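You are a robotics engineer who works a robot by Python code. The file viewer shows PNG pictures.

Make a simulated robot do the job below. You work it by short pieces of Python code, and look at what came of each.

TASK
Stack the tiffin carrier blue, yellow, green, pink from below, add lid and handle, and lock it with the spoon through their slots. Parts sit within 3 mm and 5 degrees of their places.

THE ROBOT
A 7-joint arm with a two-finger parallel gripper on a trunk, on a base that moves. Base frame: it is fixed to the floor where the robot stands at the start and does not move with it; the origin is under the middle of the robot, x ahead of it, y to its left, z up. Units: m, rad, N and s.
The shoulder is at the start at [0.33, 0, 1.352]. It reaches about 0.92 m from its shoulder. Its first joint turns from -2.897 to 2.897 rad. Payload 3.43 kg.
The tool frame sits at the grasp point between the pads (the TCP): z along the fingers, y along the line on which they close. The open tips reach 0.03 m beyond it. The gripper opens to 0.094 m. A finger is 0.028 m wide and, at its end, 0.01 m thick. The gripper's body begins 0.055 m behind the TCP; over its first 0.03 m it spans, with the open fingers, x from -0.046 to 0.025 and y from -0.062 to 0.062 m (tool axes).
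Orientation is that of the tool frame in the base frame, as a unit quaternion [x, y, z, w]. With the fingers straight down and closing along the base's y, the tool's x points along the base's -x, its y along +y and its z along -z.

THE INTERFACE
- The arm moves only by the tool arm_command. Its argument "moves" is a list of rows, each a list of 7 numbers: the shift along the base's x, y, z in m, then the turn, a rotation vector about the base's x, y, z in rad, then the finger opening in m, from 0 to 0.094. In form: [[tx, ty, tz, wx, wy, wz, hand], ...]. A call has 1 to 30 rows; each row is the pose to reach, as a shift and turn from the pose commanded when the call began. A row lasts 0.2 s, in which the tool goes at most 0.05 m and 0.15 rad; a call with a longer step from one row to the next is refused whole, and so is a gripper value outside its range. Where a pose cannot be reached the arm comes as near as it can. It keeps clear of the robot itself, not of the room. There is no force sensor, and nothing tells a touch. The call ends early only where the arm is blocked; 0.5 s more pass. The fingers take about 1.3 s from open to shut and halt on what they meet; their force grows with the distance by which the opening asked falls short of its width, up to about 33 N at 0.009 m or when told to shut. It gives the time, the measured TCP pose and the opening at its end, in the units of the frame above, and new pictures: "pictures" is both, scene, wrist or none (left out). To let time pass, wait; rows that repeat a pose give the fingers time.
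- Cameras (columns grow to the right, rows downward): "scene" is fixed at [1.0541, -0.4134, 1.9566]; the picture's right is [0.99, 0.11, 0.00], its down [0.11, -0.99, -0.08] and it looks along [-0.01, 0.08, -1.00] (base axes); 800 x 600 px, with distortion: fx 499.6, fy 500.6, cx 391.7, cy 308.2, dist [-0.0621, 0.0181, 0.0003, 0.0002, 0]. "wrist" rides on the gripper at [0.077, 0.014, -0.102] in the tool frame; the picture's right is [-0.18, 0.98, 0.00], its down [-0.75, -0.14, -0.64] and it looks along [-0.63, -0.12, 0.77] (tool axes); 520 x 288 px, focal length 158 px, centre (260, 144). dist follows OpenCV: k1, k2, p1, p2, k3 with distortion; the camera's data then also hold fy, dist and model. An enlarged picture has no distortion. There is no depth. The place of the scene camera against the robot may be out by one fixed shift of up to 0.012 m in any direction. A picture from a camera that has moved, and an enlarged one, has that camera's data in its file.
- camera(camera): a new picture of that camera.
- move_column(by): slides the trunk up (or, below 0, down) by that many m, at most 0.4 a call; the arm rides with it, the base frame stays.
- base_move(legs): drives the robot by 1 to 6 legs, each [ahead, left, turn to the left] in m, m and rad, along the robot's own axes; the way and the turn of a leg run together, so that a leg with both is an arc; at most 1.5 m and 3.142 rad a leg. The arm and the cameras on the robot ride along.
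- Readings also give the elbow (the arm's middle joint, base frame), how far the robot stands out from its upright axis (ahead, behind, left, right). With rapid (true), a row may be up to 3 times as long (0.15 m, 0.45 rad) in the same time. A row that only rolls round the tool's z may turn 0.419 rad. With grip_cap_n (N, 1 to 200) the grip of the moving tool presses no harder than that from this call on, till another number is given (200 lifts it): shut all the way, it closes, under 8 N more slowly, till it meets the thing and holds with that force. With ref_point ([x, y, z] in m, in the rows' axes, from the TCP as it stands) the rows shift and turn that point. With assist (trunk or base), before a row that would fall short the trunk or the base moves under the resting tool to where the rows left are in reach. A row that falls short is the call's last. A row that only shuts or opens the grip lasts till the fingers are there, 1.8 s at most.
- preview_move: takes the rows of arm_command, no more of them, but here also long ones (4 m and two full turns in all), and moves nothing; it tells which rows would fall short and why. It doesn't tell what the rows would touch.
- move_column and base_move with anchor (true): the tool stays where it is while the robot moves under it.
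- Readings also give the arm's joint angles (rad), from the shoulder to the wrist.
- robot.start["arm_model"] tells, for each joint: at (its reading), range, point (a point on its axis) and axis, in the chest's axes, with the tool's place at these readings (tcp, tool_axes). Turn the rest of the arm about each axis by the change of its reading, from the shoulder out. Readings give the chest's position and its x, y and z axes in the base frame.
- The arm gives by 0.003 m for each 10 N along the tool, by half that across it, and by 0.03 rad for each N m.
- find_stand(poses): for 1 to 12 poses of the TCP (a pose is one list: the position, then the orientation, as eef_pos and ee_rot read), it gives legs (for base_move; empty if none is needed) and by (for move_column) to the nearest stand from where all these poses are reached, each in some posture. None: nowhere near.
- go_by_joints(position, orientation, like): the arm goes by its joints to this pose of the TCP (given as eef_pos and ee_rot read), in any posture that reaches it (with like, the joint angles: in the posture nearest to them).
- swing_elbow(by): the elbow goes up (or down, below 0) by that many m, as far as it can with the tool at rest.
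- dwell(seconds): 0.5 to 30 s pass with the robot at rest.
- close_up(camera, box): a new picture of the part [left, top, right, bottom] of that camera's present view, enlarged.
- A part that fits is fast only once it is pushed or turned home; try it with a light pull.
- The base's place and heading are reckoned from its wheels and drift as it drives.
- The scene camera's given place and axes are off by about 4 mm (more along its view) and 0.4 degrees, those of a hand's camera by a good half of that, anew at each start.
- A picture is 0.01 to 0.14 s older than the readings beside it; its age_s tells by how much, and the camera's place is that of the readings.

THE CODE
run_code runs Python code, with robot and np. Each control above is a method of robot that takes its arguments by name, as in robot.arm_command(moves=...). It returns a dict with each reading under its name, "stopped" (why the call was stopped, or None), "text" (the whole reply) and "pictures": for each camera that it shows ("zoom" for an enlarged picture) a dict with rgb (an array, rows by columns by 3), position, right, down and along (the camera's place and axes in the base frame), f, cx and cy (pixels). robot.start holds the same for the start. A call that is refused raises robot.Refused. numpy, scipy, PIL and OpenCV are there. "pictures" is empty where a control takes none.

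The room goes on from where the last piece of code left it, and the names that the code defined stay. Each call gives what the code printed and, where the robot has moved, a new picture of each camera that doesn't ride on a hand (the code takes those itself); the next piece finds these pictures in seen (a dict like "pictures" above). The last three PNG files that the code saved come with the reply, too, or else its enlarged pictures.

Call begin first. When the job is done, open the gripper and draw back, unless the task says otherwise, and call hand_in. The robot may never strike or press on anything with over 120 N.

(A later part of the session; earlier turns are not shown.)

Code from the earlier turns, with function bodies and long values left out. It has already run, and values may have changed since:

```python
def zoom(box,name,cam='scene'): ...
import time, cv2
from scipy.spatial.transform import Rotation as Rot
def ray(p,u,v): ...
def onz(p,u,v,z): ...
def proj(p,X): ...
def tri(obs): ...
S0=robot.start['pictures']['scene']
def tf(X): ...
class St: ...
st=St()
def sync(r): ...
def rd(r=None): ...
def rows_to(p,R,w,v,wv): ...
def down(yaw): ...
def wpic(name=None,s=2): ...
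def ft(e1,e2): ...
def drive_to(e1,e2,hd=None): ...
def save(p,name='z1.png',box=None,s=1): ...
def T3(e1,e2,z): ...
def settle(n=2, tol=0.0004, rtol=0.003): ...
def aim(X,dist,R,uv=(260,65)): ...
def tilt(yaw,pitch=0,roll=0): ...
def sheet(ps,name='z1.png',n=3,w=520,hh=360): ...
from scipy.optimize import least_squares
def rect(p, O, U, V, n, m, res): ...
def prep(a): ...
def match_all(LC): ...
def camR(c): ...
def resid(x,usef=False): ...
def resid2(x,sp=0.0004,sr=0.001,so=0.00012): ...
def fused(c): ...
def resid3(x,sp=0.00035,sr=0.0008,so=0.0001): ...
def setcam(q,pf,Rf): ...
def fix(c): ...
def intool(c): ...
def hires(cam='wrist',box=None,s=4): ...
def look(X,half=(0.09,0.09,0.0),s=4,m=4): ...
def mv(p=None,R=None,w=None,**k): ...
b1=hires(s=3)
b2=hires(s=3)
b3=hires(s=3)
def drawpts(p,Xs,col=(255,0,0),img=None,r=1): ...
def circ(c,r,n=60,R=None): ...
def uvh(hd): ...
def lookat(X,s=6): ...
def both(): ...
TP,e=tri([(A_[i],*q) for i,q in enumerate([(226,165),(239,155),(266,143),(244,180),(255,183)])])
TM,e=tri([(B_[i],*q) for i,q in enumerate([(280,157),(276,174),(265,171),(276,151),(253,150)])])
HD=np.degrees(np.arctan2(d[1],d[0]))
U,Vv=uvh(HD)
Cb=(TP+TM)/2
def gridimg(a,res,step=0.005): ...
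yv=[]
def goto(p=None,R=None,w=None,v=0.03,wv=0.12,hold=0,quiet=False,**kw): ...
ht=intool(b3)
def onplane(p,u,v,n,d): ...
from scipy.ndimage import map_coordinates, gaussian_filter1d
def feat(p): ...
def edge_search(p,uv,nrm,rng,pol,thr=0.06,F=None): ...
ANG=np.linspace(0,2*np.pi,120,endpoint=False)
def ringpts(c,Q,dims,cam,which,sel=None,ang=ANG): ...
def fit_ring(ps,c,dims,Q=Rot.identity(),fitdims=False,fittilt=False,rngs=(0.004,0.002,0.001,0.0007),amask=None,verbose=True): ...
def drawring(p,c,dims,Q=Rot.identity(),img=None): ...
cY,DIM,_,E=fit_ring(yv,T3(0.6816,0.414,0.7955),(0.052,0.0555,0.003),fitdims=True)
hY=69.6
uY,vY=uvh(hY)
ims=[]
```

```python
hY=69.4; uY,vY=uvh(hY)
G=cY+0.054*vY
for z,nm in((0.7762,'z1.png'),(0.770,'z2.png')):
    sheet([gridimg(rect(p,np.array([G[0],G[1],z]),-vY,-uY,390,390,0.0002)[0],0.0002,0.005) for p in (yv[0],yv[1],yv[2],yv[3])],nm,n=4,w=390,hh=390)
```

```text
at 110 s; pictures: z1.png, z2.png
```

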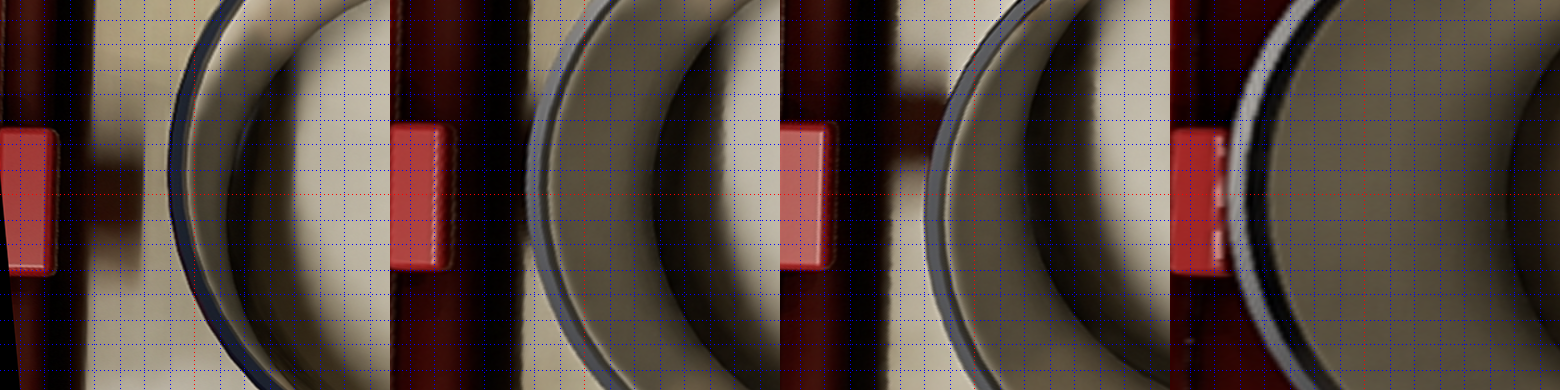

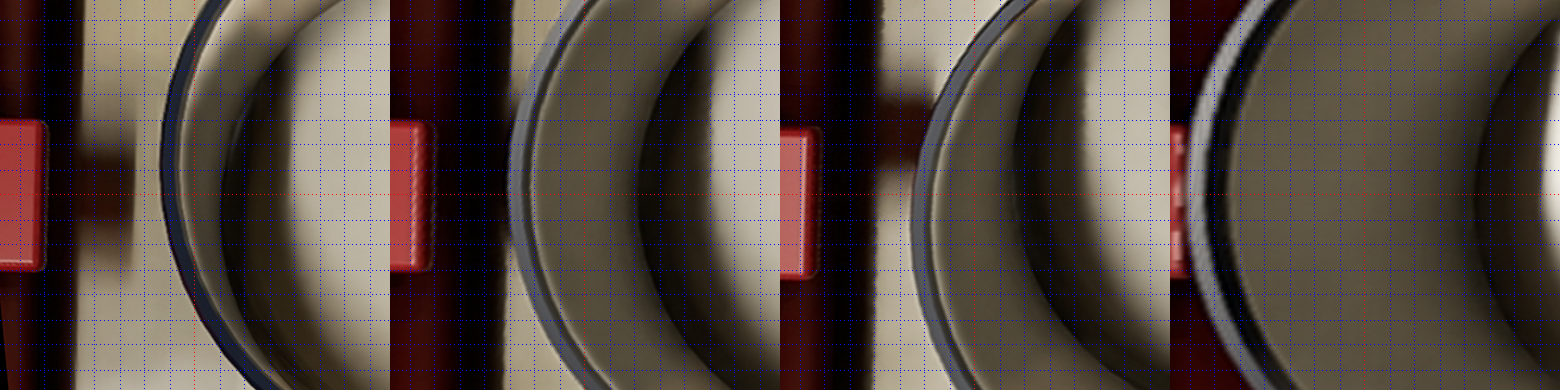

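```python
def pose():
    c=fix(wpic()); return c['tp'],c['tR']
def precise(p,R,n=3,tol=0.0005,rtol=0.003,v=0.02,**k):
    p=np.array(p,float)
    goto(p+st.off,Rot.from_rotvec(st.roff)*R,v=v,hold=2,quiet=True,**k)
    for i in range(n+1):
        pm,Rm=pose(); e=p-pm; er=(R*Rm.inv()).as_rotvec()
        if i==n or (np.linalg.norm(e)<tol and np.linalg.norm(er)<rtol): break
        st.off=st.off+0.8*e; st.roff=st.roff+0.8*er
        goto(p+st.off,Rot.from_rotvec(st.roff)*R,hold=2,quiet=True)
    print('precise',pm,'err mm',(-e*1000).round(1),'mrad',(-er*1000).round(1),'it',i,'w',st.last['width'])
    return pm,Rm
st.off=np.zeros(3);st.roff=np.zeros(3)
G=cY+0.0532*vY
mv(G+[0,0,0.09],down(hY),w=0.02,hold=6)
precise(G+[0,0,0.045],down(hY))
g1=hires(s=3);save(g1)
print(st.last['text'])
```

```text
at [ 1.2865 -0.4168  0.8877] err [-0.   1.3  2.7] rot err [ 2.2  3.9 -3.1] w 0.0204
precise [ 1.2874 -0.4183  0.8396] err mm [ 0.9 -0.2 -0.4] mrad [-2.9 -4.1  2.9] it 3 w 0.0204
clock: 115.4
eef_pos: [1.2881, -0.4171, 0.8397]
ee_rot: [-0.571, 0.821, -0.002, 0.001]
width: 0.0204
joint angles: [1.415, 0.82, -1.557, 1.452, 0.817, -1.501, 0.023]
elbow: [1.0901, -0.6932, 1.0948]
joints allow a turn about the tool's z of: [3.316, -3.316]
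trunk travel left (down, up): [-0.542, 0.068]
robot x, y, heading: [0.6923, -0.9733, 1.182]
stands out: [0.787, 0.45, 0.303, 0.385]
chest position: [0.8213, -0.6674, 1.3467]
chest axes: [[0.383, 0.9238, -0.0001], [-0.9238, 0.383, 0.0001], [0.0001, 0.0001, 1.0]]
at 115 s; pictures: scene, z1.png
```

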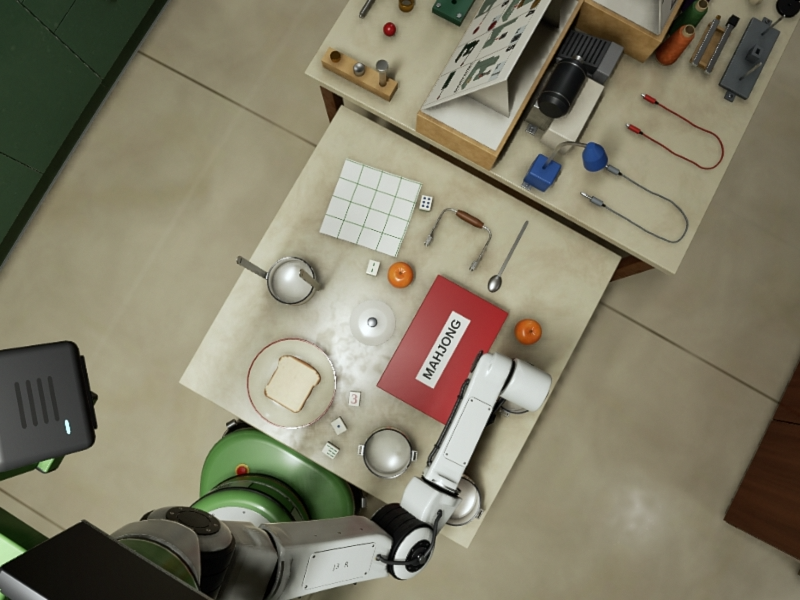

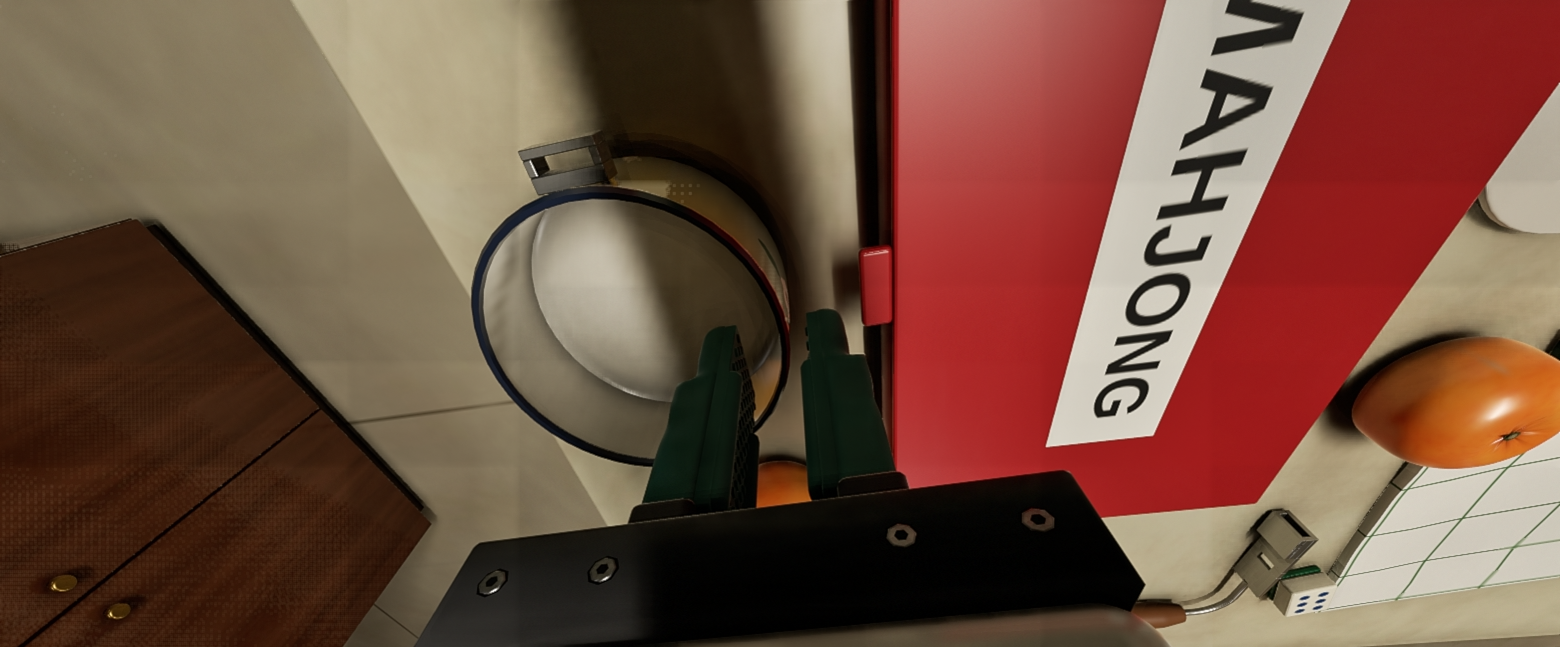

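```python
gt=intool(g1)
print(onplane(gt,736,327,[1,0,0],0.014),onplane(gt,807,313,[1,0,0],0.014))
c,_,_,_=fit_ring([g1],cY,DIM,rngs=(0.002,0.001,0.0007)); print(g1['tR'].inv().apply(c-g1['tp']))
precise(G+[0,0,0.005],down(hY),n=2,v=0.01)
g2=hires(box=[110,0,330,180],s=4)
c,_,_,_=fit_ring([g2],cY,DIM,rngs=(0.002,0.001,0.0007)); print(g2['tR'].inv().apply(c-g2['tp']))
save(drawring(g2,c,DIM))
```

```text
[ 0.014  -0.0107  0.0278] [0.014  0.0114 0.0291]
ring [ 1.3365 -0.4375  0.7949] [0.0528 0.0555 0.0021] tilt [0. 0. 1.] n 203 med 0.097
[ 0.0008 -0.0524  0.045 ]
precise [ 1.2866 -0.4168  0.7989] err mm [ 0.1  1.2 -1.1] mrad [ 2.2  0.6 -0.7] it 2 w 0.0204
ring [ 1.3366 -0.4364  0.7948] [0.0528 0.0555 0.0021] tilt [0. 0. 1.] n 176 med 0.127
[ 0.0007 -0.0537  0.0041]
at 119 s; pictures: scene, z1.png
```

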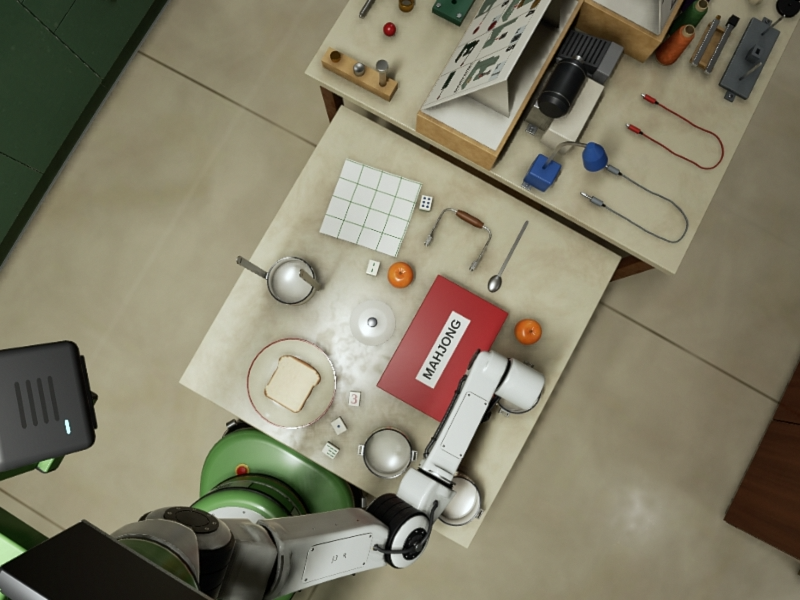

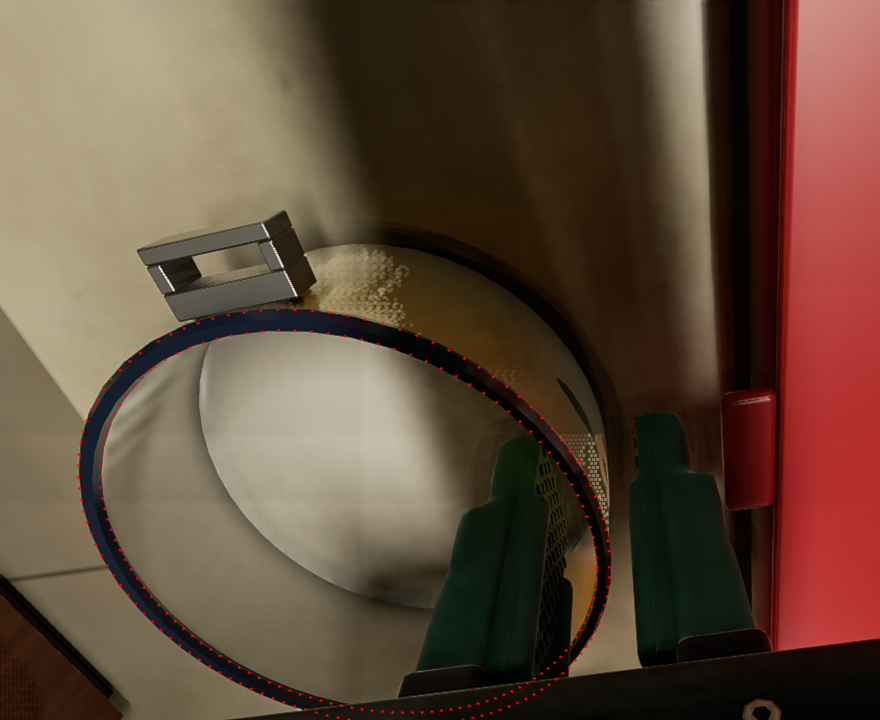

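```python
def grip(w,n=1,**k):
    st.w=w; r=robot.arm_command(moves=[[0,0,0,0,0,0,float(w)]]*n,**k); st.last=r; print('width',r['width'],r['stopped'],r['eef_pos']); return r
def maskfing(p,P,uv):
    t=intool(p); Pt=p['tR'].inv().apply(P-p['tp']) if 'tp' in p else P
    return ~((Pt[:,0]<-0.005)&(Pt[:,1]>-0.035))&(Pt[:,0]>-0.046)
def lugpts(c,Q,sg):
    L=[]
    for (r0,r1,hw) in((0.0596,0.0644,0.0089),(0.0548,0.067,0.0114)):
        L.append(c+Q.apply([[sg*r0,-hw,-0.006],[sg*r1,-hw,-0.006],[sg*r1,hw,-0.006],[sg*r0,hw,-0.006]]))
    return L
def drawpoly(p,polys,img=None,col=(255,0,0),s=1):
    im=p['rgb'].copy() if img is None else img
    for P in polys: cv2.polylines(im,[((proj(p,P)*s-0.5)*16).astype(np.int32)],True,col,1,cv2.LINE_AA,4)
    return im
QT0=Rot.from_matrix(np.diag([1,-1,-1.]))   # tin frame in tool: x toward camera-side loop, z up
def inhand(c0=(0,-0.0535,0.004),name='z1.png'):
    g=intool(hires(box=[110,20,290,180],s=5))
    c,_,Q,_=fit_ring([g],c0,DIM,Q=QT0,fittilt=True,amask=maskfing)
    a=rect(g,c+Q.apply([0.062,0,-0.006]),Q.apply([0,-1,0]),Q.apply([-1,0,0]),600,400,0.00006)[0]
    im=drawring(g,c,DIM,Q)
    sheet([im,gridimg(a,0.00006,0.002)],name,n=2,w=720,hh=640)
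    return g,c,Q
grip(0.0,3)
g,c,Q=inhand(name='z2.png')
mv(st.p+[0,0,0.05],v=0.01)
g,c,Q=inhand()
```

```text
width 0.0064 None [1.2871, -0.4163, 0.7991]
ring [ 0.0002 -0.0525  0.0039] [0.0528 0.0555 0.0021] tilt [-0.0126 -0.0012 -0.9999] n 135 med 0.076
at [ 1.288  -0.4181  0.8487] err [1.2 1.2 0. ] rot err [ 1.6  6.9 -1.9] w 0.0064
ring [ 0.0002 -0.0523  0.0031] [0.0528 0.0555 0.0021] tilt [ 0.0034 -0.0038 -1.    ] n 146 med 0.087
at 122 s; pictures: scene, z2.png, z1.png
```

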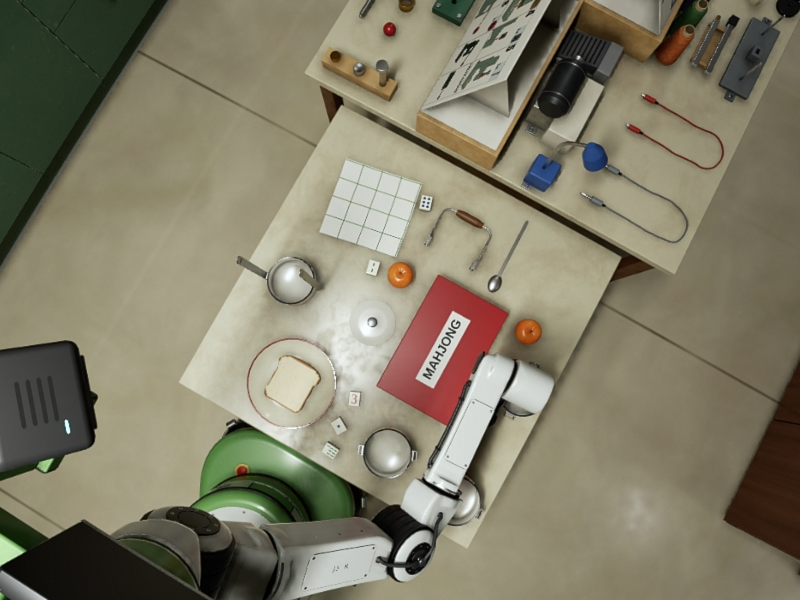

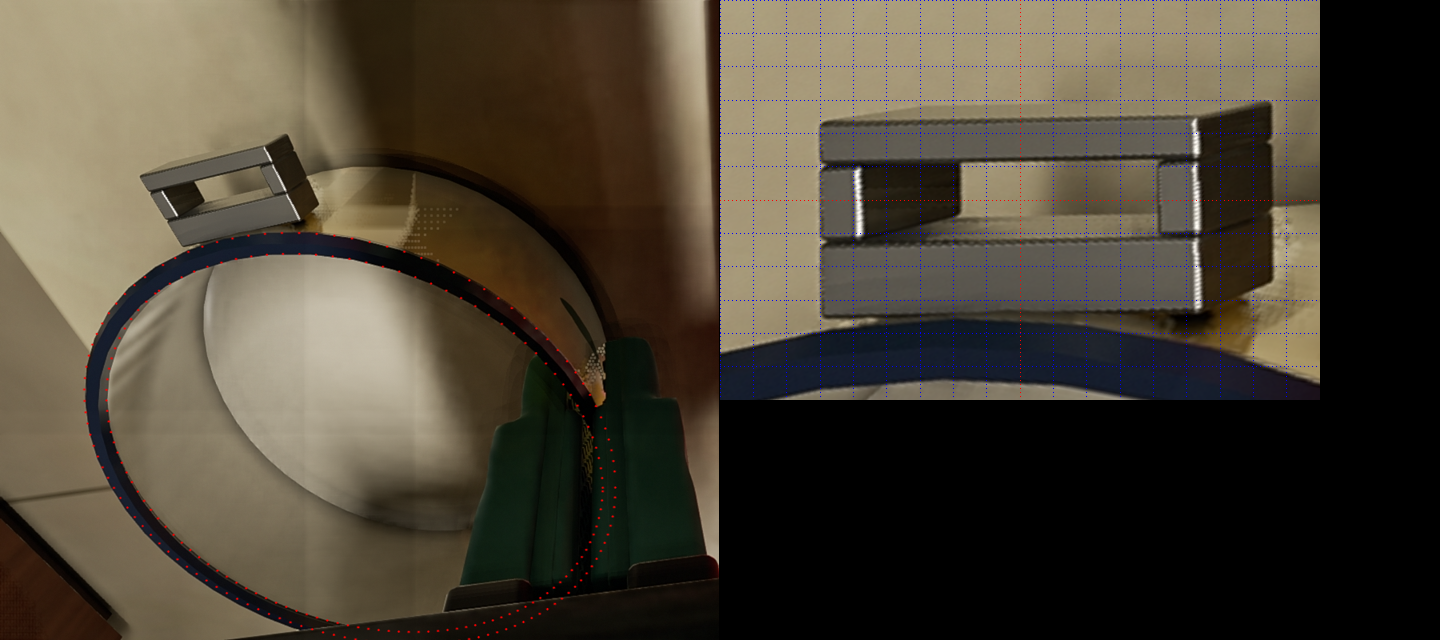

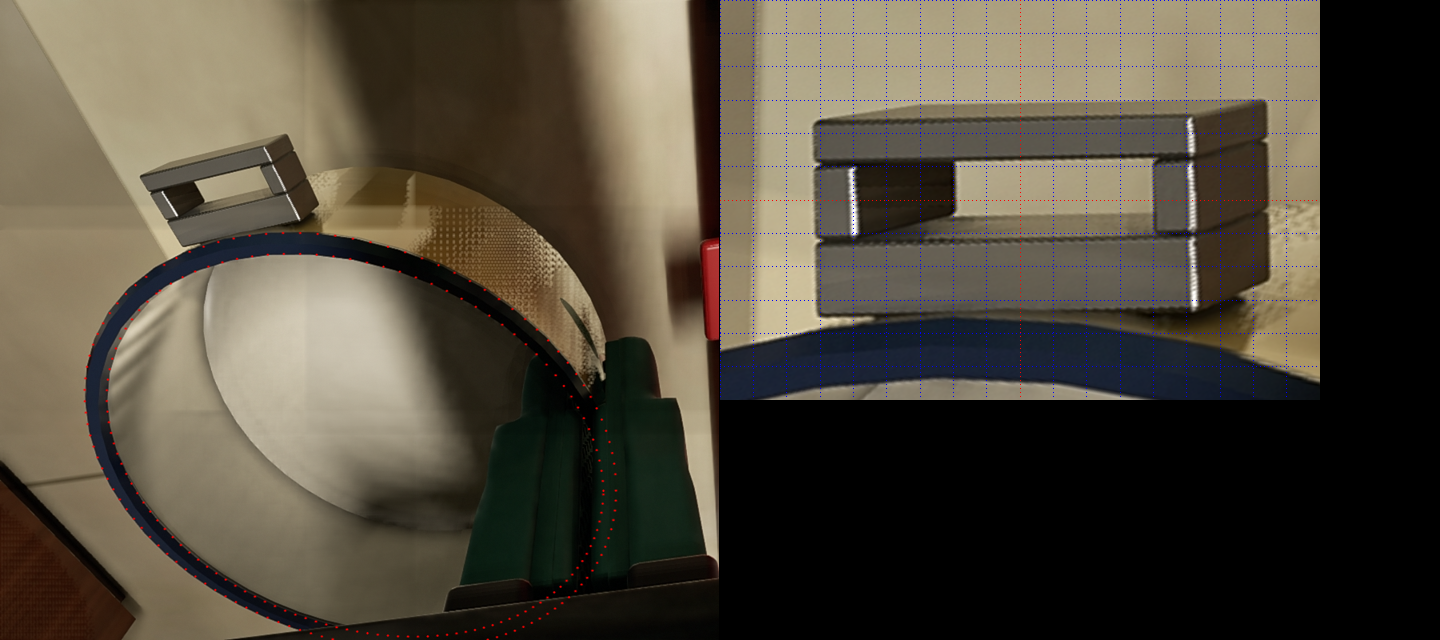

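```python
cT=np.array([0.0002,-0.0524,0.0035]); QT=QT0*Rot.from_euler('z',0.8,degrees=True)
def toolfor(c,Qw,cT,QT):
    Rt=Qw*QT.inv(); return np.array(c)-Rt.apply(cT),Rt
QW=Rot.from_euler('z',HD,degrees=True)
CB=np.array([0.787,-0.254,0])
mv([st.p[0],st.p[1],1.10])
p,R=toolfor(CB+[0,0,1.10],QW,cT,QT)
mv(p+0.15*U,R); print(st.last['elbow'],st.last['joint angles'])
mv(p,R)
p,R=toolfor(CB+[0,0,1.07],QW,cT,QT)
precise(p,R)
print(st.last['text'])
g=hires(box=[110,20,290,180],s=4)
im=drawpts(g,[TP,TM],r=3);save(im)
```

```text
at [ 1.2867 -0.4185  1.0985] err [-0.1  0.8 -1.5] rot err [ 1.6  6.9 -1.9] w 0.0064
at [ 0.9308 -0.3172  1.1054] err [-0.6  0.9  1.9] rot err [-2.   0.1 -0.4] w 0.0064
[1.1692, -0.5599, 1.2688] [0.986, 1.37, -1.59, 2.461, 1.431, -1.716, -0.401]
at [ 0.7811 -0.3038  1.1063] err [-0.8  2.4  2.8] rot err [-4.   0.2 -2.4] w 0.0064
precise [ 0.7815 -0.3061  1.0729] err mm [-0.4  0.1 -0.6] mrad [ 1.  -2.6  6. ] it 3 w 0.0064
clock: 132.9
eef_pos: [0.7821, -0.3066, 1.0731]
ee_rot: [0.999, -0.044, 0.001, -0.001]
width: 0.0064
joint angles: [0.588, 1.365, -1.716, 2.459, 1.326, -1.642, 0.002]
elbow: [1.0991, -0.4364, 1.2636]
joints allow a turn about the tool's z of: [2.967, -2.967]
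trunk travel left (down, up): [-0.542, 0.068]
robot x, y, heading: [0.6923, -0.9733, 1.182]
stands out: [0.725, 0.45, 0.303, 0.333]
chest position: [0.8196, -0.6671, 1.3453]
chest axes: [[0.3829, 0.9238, -0.0002], [-0.9238, 0.3829, -0.0001], [0.0, 0.0003, 1.0]]
at 133 s; pictures: scene, z1.png
```

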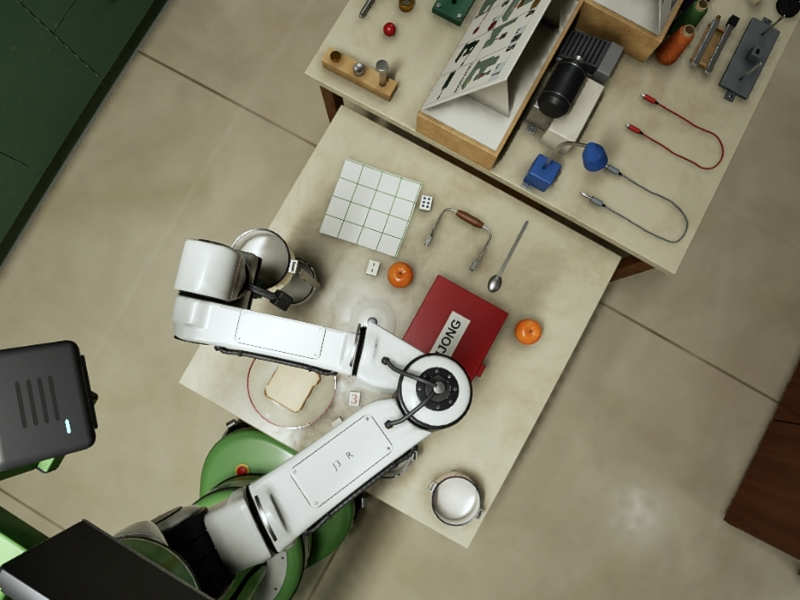

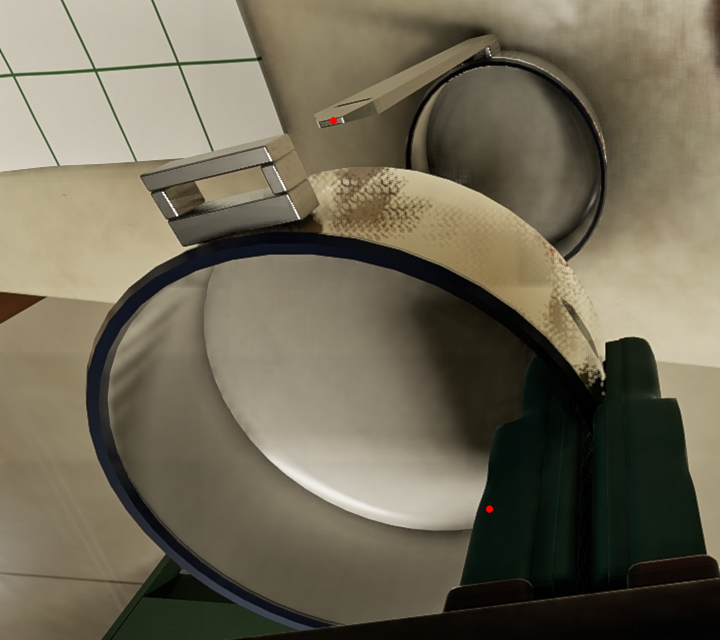

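```python
def rep(pm=None,Rm=None):
    if pm is None: pm,Rm=pose()
    c=pm+Rm.apply(cT); Qw=Rm*QT; o=[]
    for sg in(1,-1):
        d=c+Qw.apply([sg*0.062,0,-0.012])-(CB+sg*0.062*U); o.append([d@U*1000,d@Vv*1000])
    print('rim z %.4f'%c[2],'loop offs (u,v) mm',np.round(o,1).tolist(),'tilt mrad',(Qw.apply([0,0,1])[:2]*1000).round(1))
    return c,Qw
def stepto(z,v=0.01,gain=0.7,hold=1):
    p,R=toolfor(CB+[0,0,z],QW,cT,QT)
    goto(p+st.off,Rot.from_rotvec(st.roff)*R,v=v,hold=hold,quiet=True)
    pm,Rm=pose(); rep(pm,Rm)
    er=(R*Rm.inv()).as_rotvec(); e=(CB+[0,0,z])-(pm+Rm.apply(cT))
    # keep the tin centre in place while the turn is corrected
    st.roff=st.roff+gain*er; st.off=st.off+gain*(p-pm)
    return e
for z in(1.055,1.042,1.034,1.027): stepto(z)
def lugview(name='z1.png'):
    g=hires(box=[135,35,222,100],s=6)
    c=g['tp']+g['tR'].apply(cT);Qw=g['tR']*QT
    a=rect(g,np.array([*(c+Qw.apply([0.062,0,-0.018]))[:2],TP[2]]),-Vv,-U,600,400,0.00006)[0]
    sheet([drawpts(g,[TP],r=1.5),gridimg(a,0.00006,0.002)],name,n=2,w=620,hh=420)
    return g
g=lugview()
```

```text
rim z 1.0554 loop offs (u,v) mm [[0.5, -0.3], [0.5, -1.0]] tilt mrad [-4.2 -2.1]
rim z 1.0403 loop offs (u,v) mm [[-0.2, 0.0], [-0.2, 0.2]] tilt mrad [6.6 3. ]
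rim z 1.0347 loop offs (u,v) mm [[0.6, 1.1], [0.6, 1.4]] tilt mrad [-0.8 -3.6]
rim z 1.0279 loop offs (u,v) mm [[0.4, -0.2], [0.4, 0.0]] tilt mrad [-1.2 -4.1]
at 136 s; pictures: scene, z1.png
```

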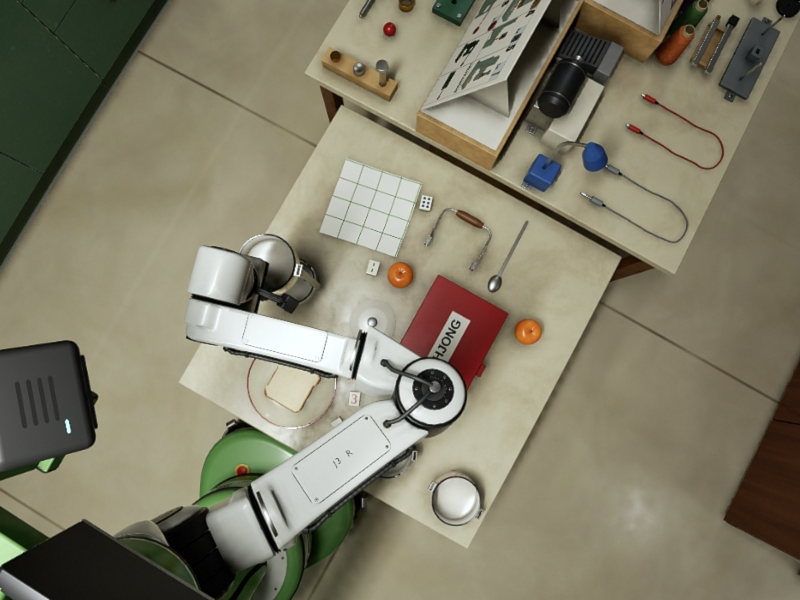

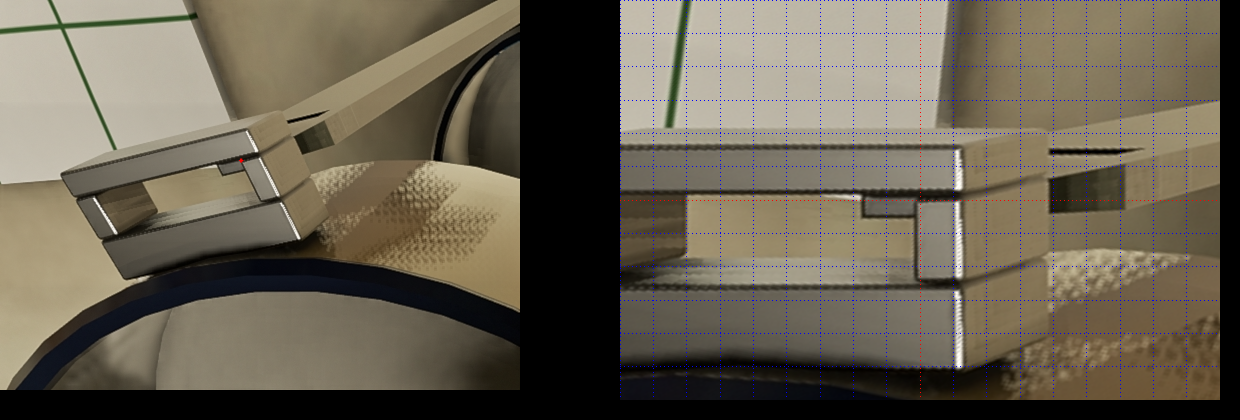

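```python
for z in(1.021,1.015,1.009,1.003): stepto(z,gain=0.4)
g=lugview()
uv=proj(S0,[0.80,-0.28,1.0])[0]
zz=zoom([225,220,335,305],'z2.png')
```

```text
rim z 1.0211 loop offs (u,v) mm [[-0.4, -0.1], [-0.4, -0.6]] tilt mrad [-0.6  2.3]
rim z 1.0139 loop offs (u,v) mm [[-1.6, 1.2], [-1.6, 1.0]] tilt mrad [-0.8  1.8]
rim z 1.0085 loop offs (u,v) mm [[-0.8, 0.3], [-0.8, -0.2]] tilt mrad [-1.7  2.6]
rim z 1.0028 loop offs (u,v) mm [[0.8, 0.0], [0.8, -0.6]] tilt mrad [0.2 1.3]
at 138 s; pictures: scene, z1.png, z2.png
```

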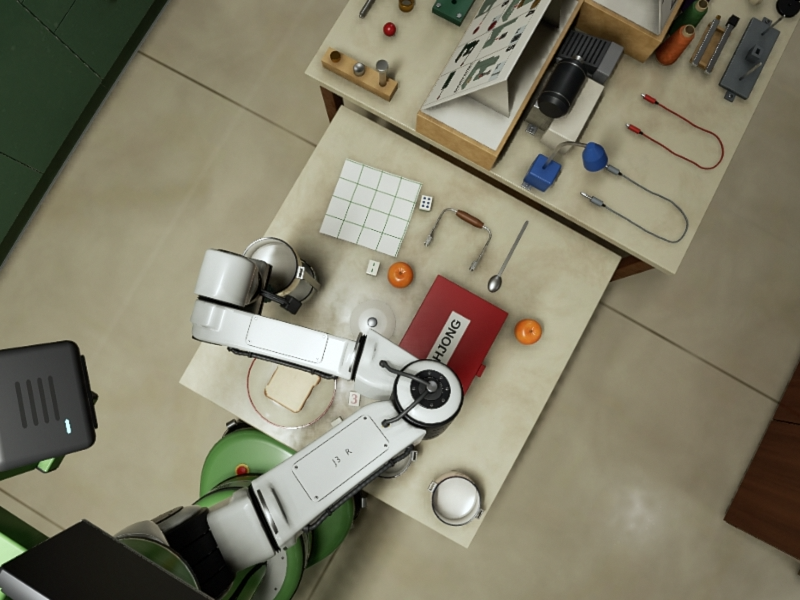

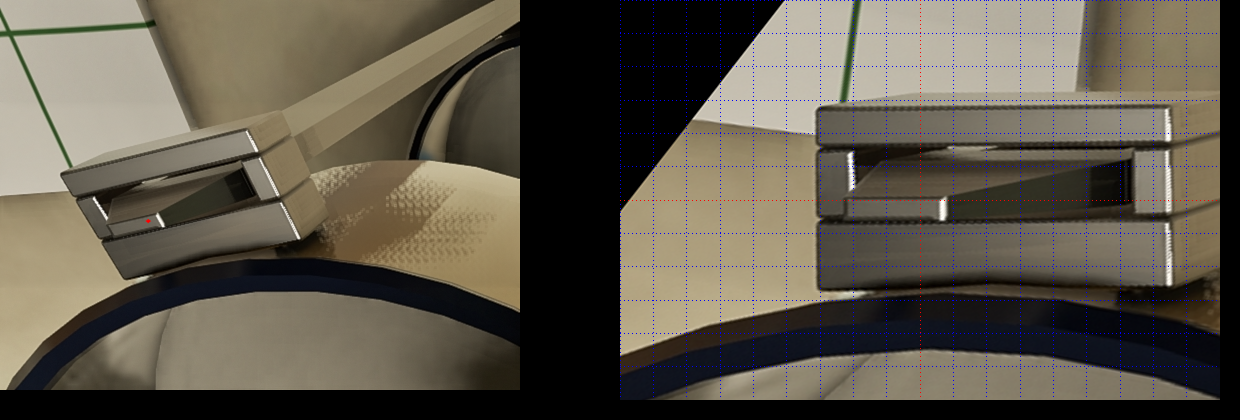

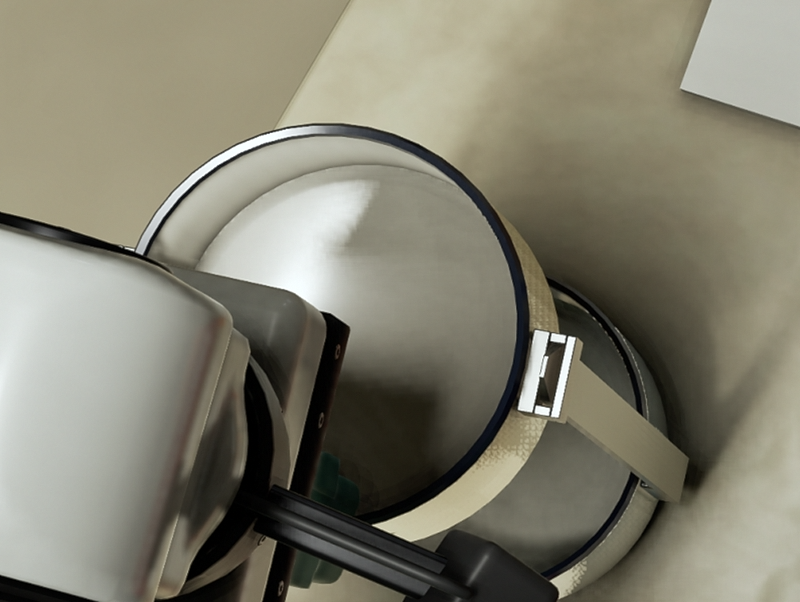

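```python
for z in(0.993,0.98,0.965): stepto(z,gain=0.4)
g=hires(s=3);save(drawpts(g,[TP,TM],r=2))
zz=zoom([215,215,335,305],'z2.png')
c,_,Q,_=fit_ring([intool(g)],cT,DIM,Q=QT0,fittilt=True,amask=maskfing)
```

```text
rim z 0.9915 loop offs (u,v) mm [[-0.5, -1.9], [-0.5, -2.4]] tilt mrad [-0.3  1.7]
rim z 0.9807 loop offs (u,v) mm [[0.7, -0.4], [0.7, 0.2]] tilt mrad [ 0.8 -0.7]
rim z 0.9658 loop offs (u,v) mm [[0.6, -1.0], [0.6, -0.5]] tilt mrad [ 1.  -2.3]
ring [ 0.0003 -0.0523  0.003 ] [0.0528 0.0555 0.0021] tilt [ 0.0046 -0.0078 -1.    ] n 136 med 0.072
at 141 s; pictures: scene, z1.png, z2.png
```

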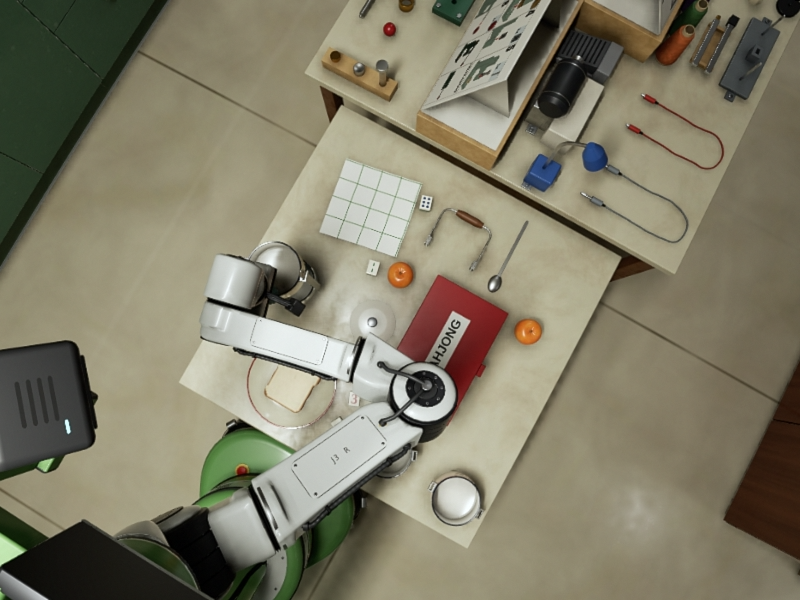

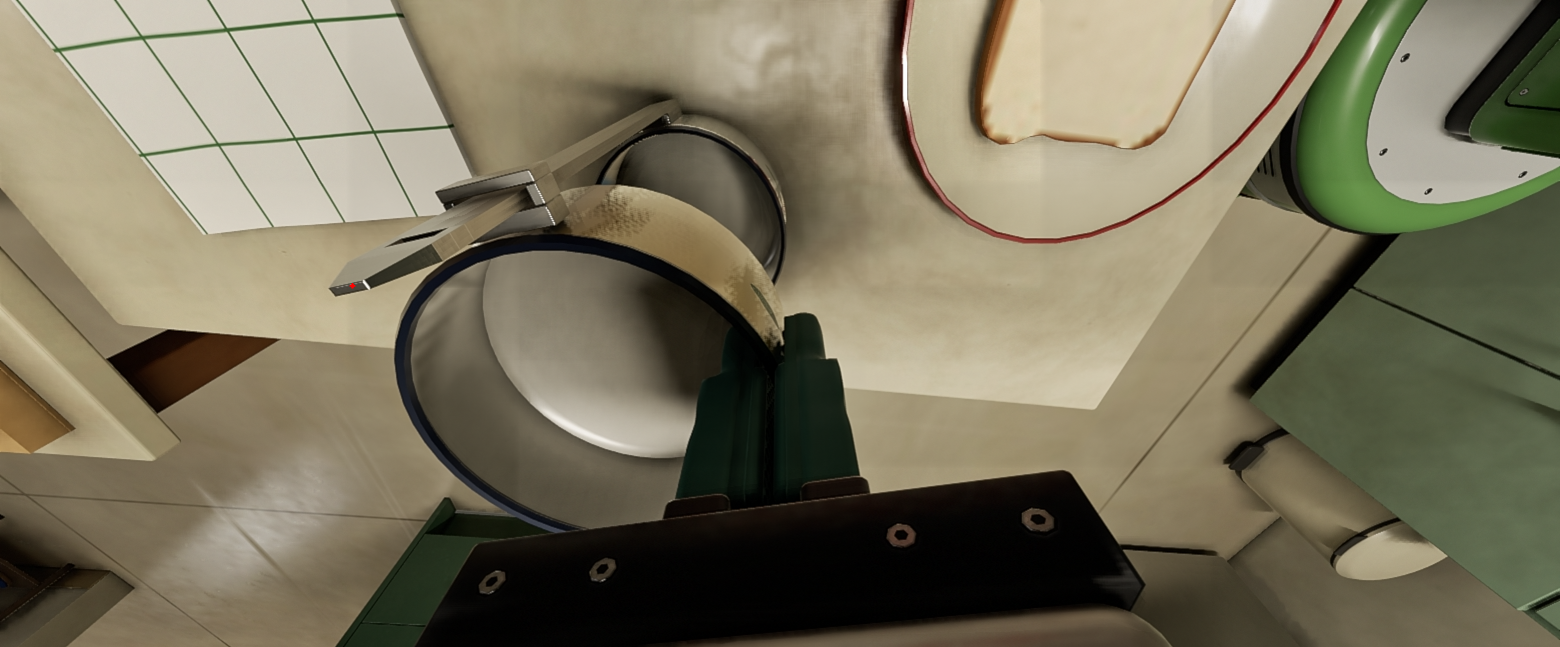

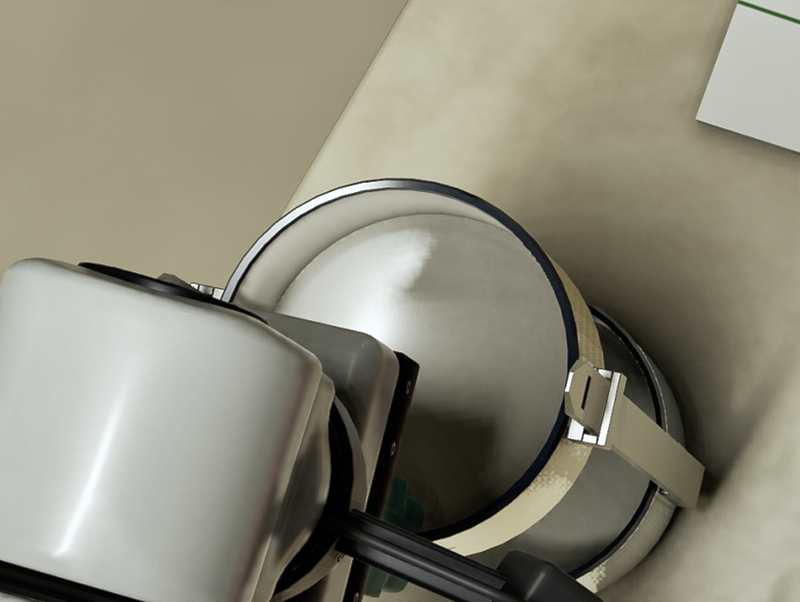

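```python
def oncyl(p,u,v,c,r):
    o,d=ray(p,u,v);a=d[:2]@d[:2];b=2*(o[:2]-c[:2])@d[:2];cc=(o[:2]-c[:2])@(o[:2]-c[:2])-r*r
    return o+d*(-b-np.sqrt(b*b-4*a*cc))/(2*a)
print(oncyl(yv[3],345,147,cY,0.055),oncyl(yv[4],332,145,cY,0.055))
print('table corner',tri([(b1,1117,342),(b2,1082,232)]),tri([(b2,378,367),(b3,924,476)]))
for z in(0.945,0.925,0.905,0.885,0.87): stepto(z,gain=0.4)
print(st.last['elbow'])
g=hires(s=3);save(drawpts(g,[TP,TM],r=2))
c,_,Q,_=fit_ring([intool(g)],cT,DIM,Q=QT0,fittilt=True,amask=maskfing)
zz=zoom([215,215,335,305],'z2.png')
```

```text
[ 1.3862 -0.46    0.7451] [ 1.3142 -0.4871  0.7452]
table corner (array([ 0.5396, -0.5258,  0.7416]), [0.0001, 0.0001]) (array([0.8378, 0.2089, 0.7388]), [0.0012, 0.0012])
rim z 0.9451 loop offs (u,v) mm [[0.4, -0.3], [0.4, 0.3]] tilt mrad [ 1.1 -1.6]
rim z 0.9234 loop offs (u,v) mm [[-0.8, 0.2], [-0.8, -0.4]] tilt mrad [0.7 0.5]
rim z 0.9043 loop offs (u,v) mm [[-0.1, 0.3], [-0.1, -0.3]] tilt mrad [1.1 1.3]
rim z 0.8853 loop offs (u,v) mm [[-0.1, 0.8], [-0.1, 0.2]] tilt mrad [0.4 1.8]
rim z 0.8695 loop offs (u,v) mm [[-0.1, -0.8], [-0.1, -0.2]] tilt mrad [1.4 3.9]
[1.0719, -0.4682, 1.1611]
ring [ 0.0003 -0.0522  0.003 ] [0.0528 0.0555 0.0021] tilt [ 0.0057 -0.0082 -0.9999] n 135 med 0.074
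at 145 s; pictures: scene, z1.png, z2.png
```

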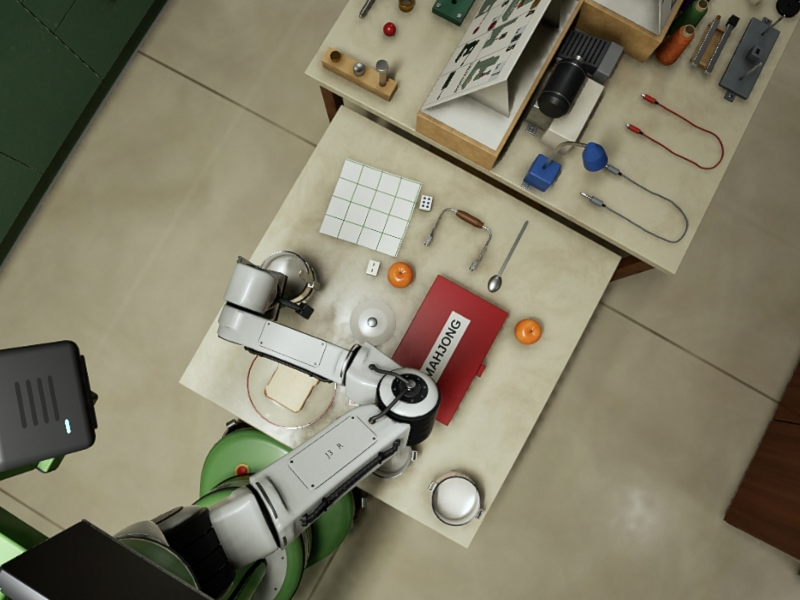

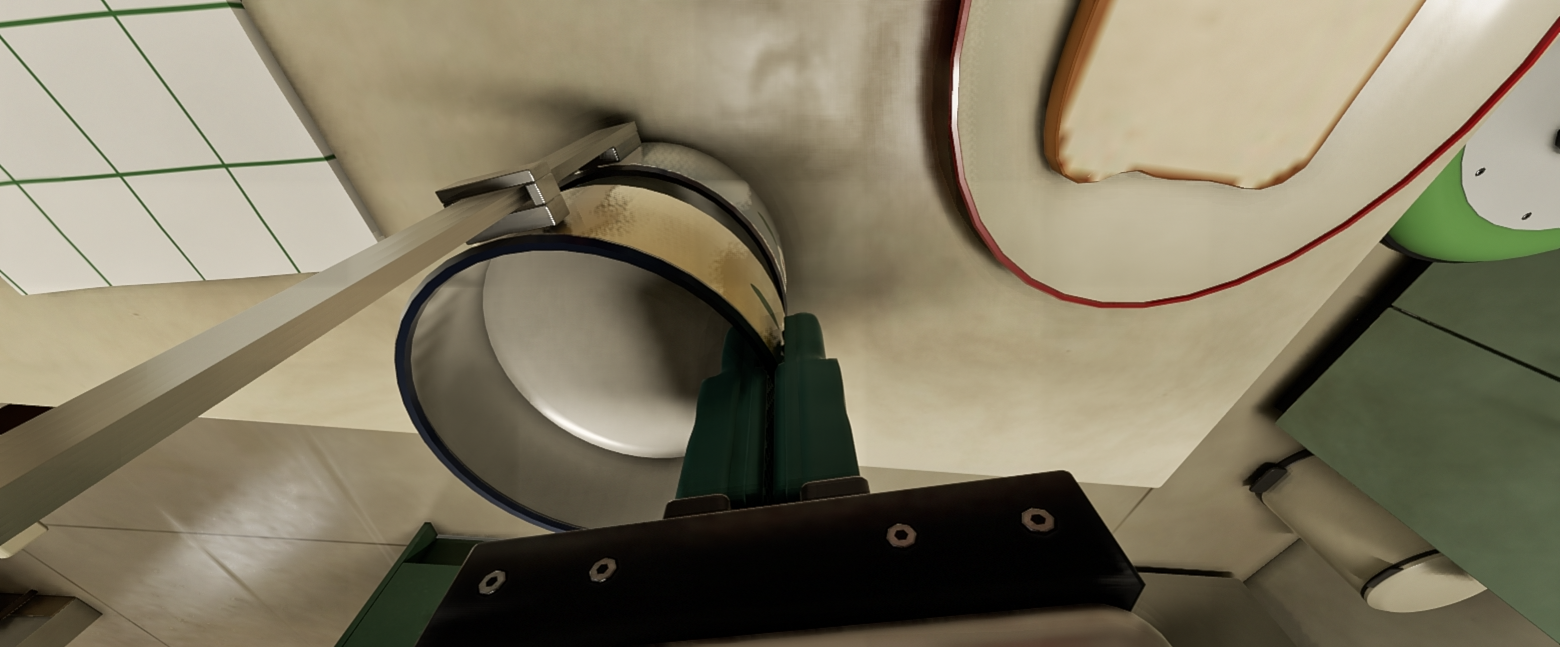

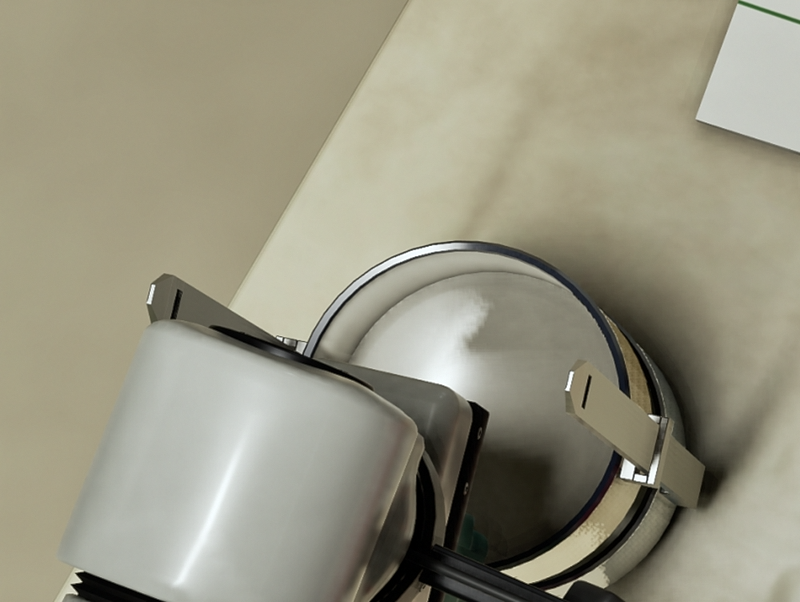

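```python
def ih():
    g=intool(hires(box=[125,65,265,180],s=3.7))
    c,_,Q,_=fit_ring([g],cT,DIM,Q=QT0,fittilt=True,amask=maskfing); return g
for z in(0.858,0.851): stepto(z,gain=0.4)
g=ih()
for z in(0.848,0.8455,0.844): stepto(z,gain=0.0,hold=2); g=ih()
g=hires(box=[120,20,290,180],s=4);save(g)
```

```text
rim z 0.8588 loop offs (u,v) mm [[-0.3, 0.3], [-0.3, 0.9]] tilt mrad [-5.9 -3.6]
rim z 0.8505 loop offs (u,v) mm [[-1.1, -0.9], [-1.0, -1.2]] tilt mrad [0.  1.8]
ring [ 0.0002 -0.0523  0.0032] [0.0528 0.0555 0.0021] tilt [ 0.0063 -0.0045 -1.    ] n 134 med 0.074
rim z 0.8480 loop offs (u,v) mm [[0.6, 0.4], [0.6, 0.2]] tilt mrad [0.1 1.3]
ring [-0.     -0.0527  0.0038] [0.0528 0.0555 0.0021] tilt [ 0.0077  0.0007 -1.    ] n 132 med 0.069
rim z 0.8485 loop offs (u,v) mm [[0.3, 0.1], [0.3, -0.2]] tilt mrad [0.9 1.4]
ring [ 0.0002 -0.0523  0.0032] [0.0528 0.0555 0.0021] tilt [ 0.0064 -0.0056 -1.    ] n 139 med 0.065
rim z 0.8485 loop offs (u,v) mm [[0.3, 0.1], [0.3, -0.1]] tilt mrad [1.  1.4]
ring [ 0.0002 -0.0523  0.0032] [0.0528 0.0555 0.0021] tilt [ 0.0065 -0.0061 -1.    ] n 137 med 0.067
at 149 s; pictures: scene, z1.png
```

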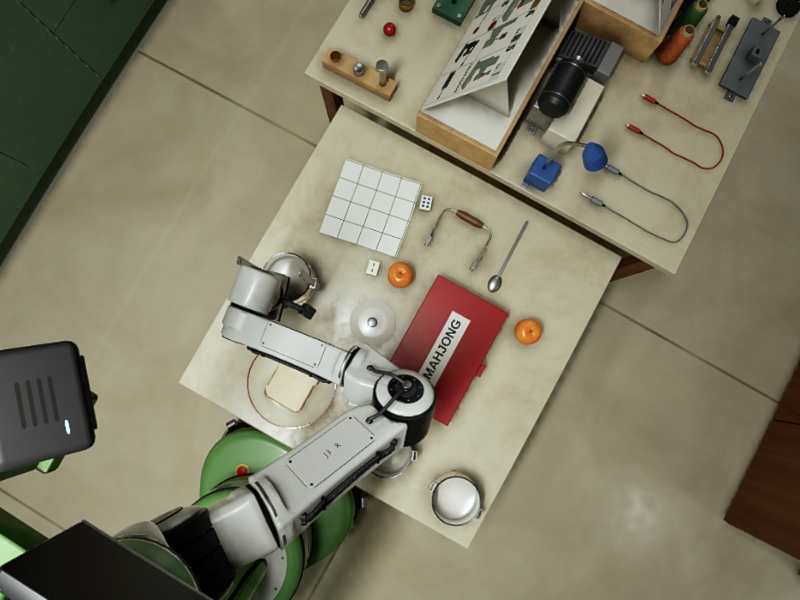

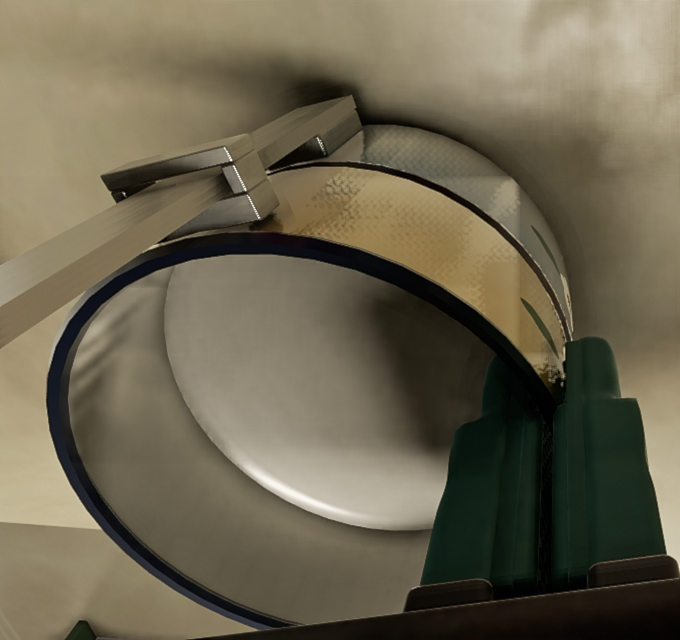

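```python
stepto(0.848,gain=0.0,hold=2)
grip(0.022,2)
g=hires(box=[125,30,290,180],s=3.7)
c,_,Q,_=fit_ring([g],CB+[0,0,0.8485],DIM,fittilt=True,amask=maskfing)
mv(st.p+[0,0,0.06],v=0.015)
mv([st.p[0],st.p[1],1.06],v=0.025)
g=hires(s=3)
c,_,Q,_=fit_ring([g],CB+[0,0,0.8485],DIM,fittilt=True)
save(drawpts(g,[TP,TM],img=drawring(g,c,DIM,Q),r=2))
```

```text
rim z 0.8476 loop offs (u,v) mm [[-1.2, -0.4], [-1.2, -0.7]] tilt mrad [-0.5  1.4]
width 0.0216 None [0.7816, -0.3056, 0.8535]
ring [ 0.7866 -0.2537  0.8485] [0.0528 0.0555 0.0021] tilt [0.0077 0.0055 1.    ] n 150 med 0.058
at [ 0.7826 -0.3053  0.9118] err [0.2 2.1 0.3] rot err [-9.2  0.2  0.4] w 0.0216
at [ 0.7828 -0.3071  1.0608] err [0.4 0.3 0.8] rot err [-5.2  0.1  0.4] w 0.0216
ring [ 0.7873 -0.254   0.8486] [0.0528 0.0555 0.0021] tilt [-0.0191  0.0328  0.9993] n 206 med 0.15
at 154 s; pictures: scene, z1.png
```

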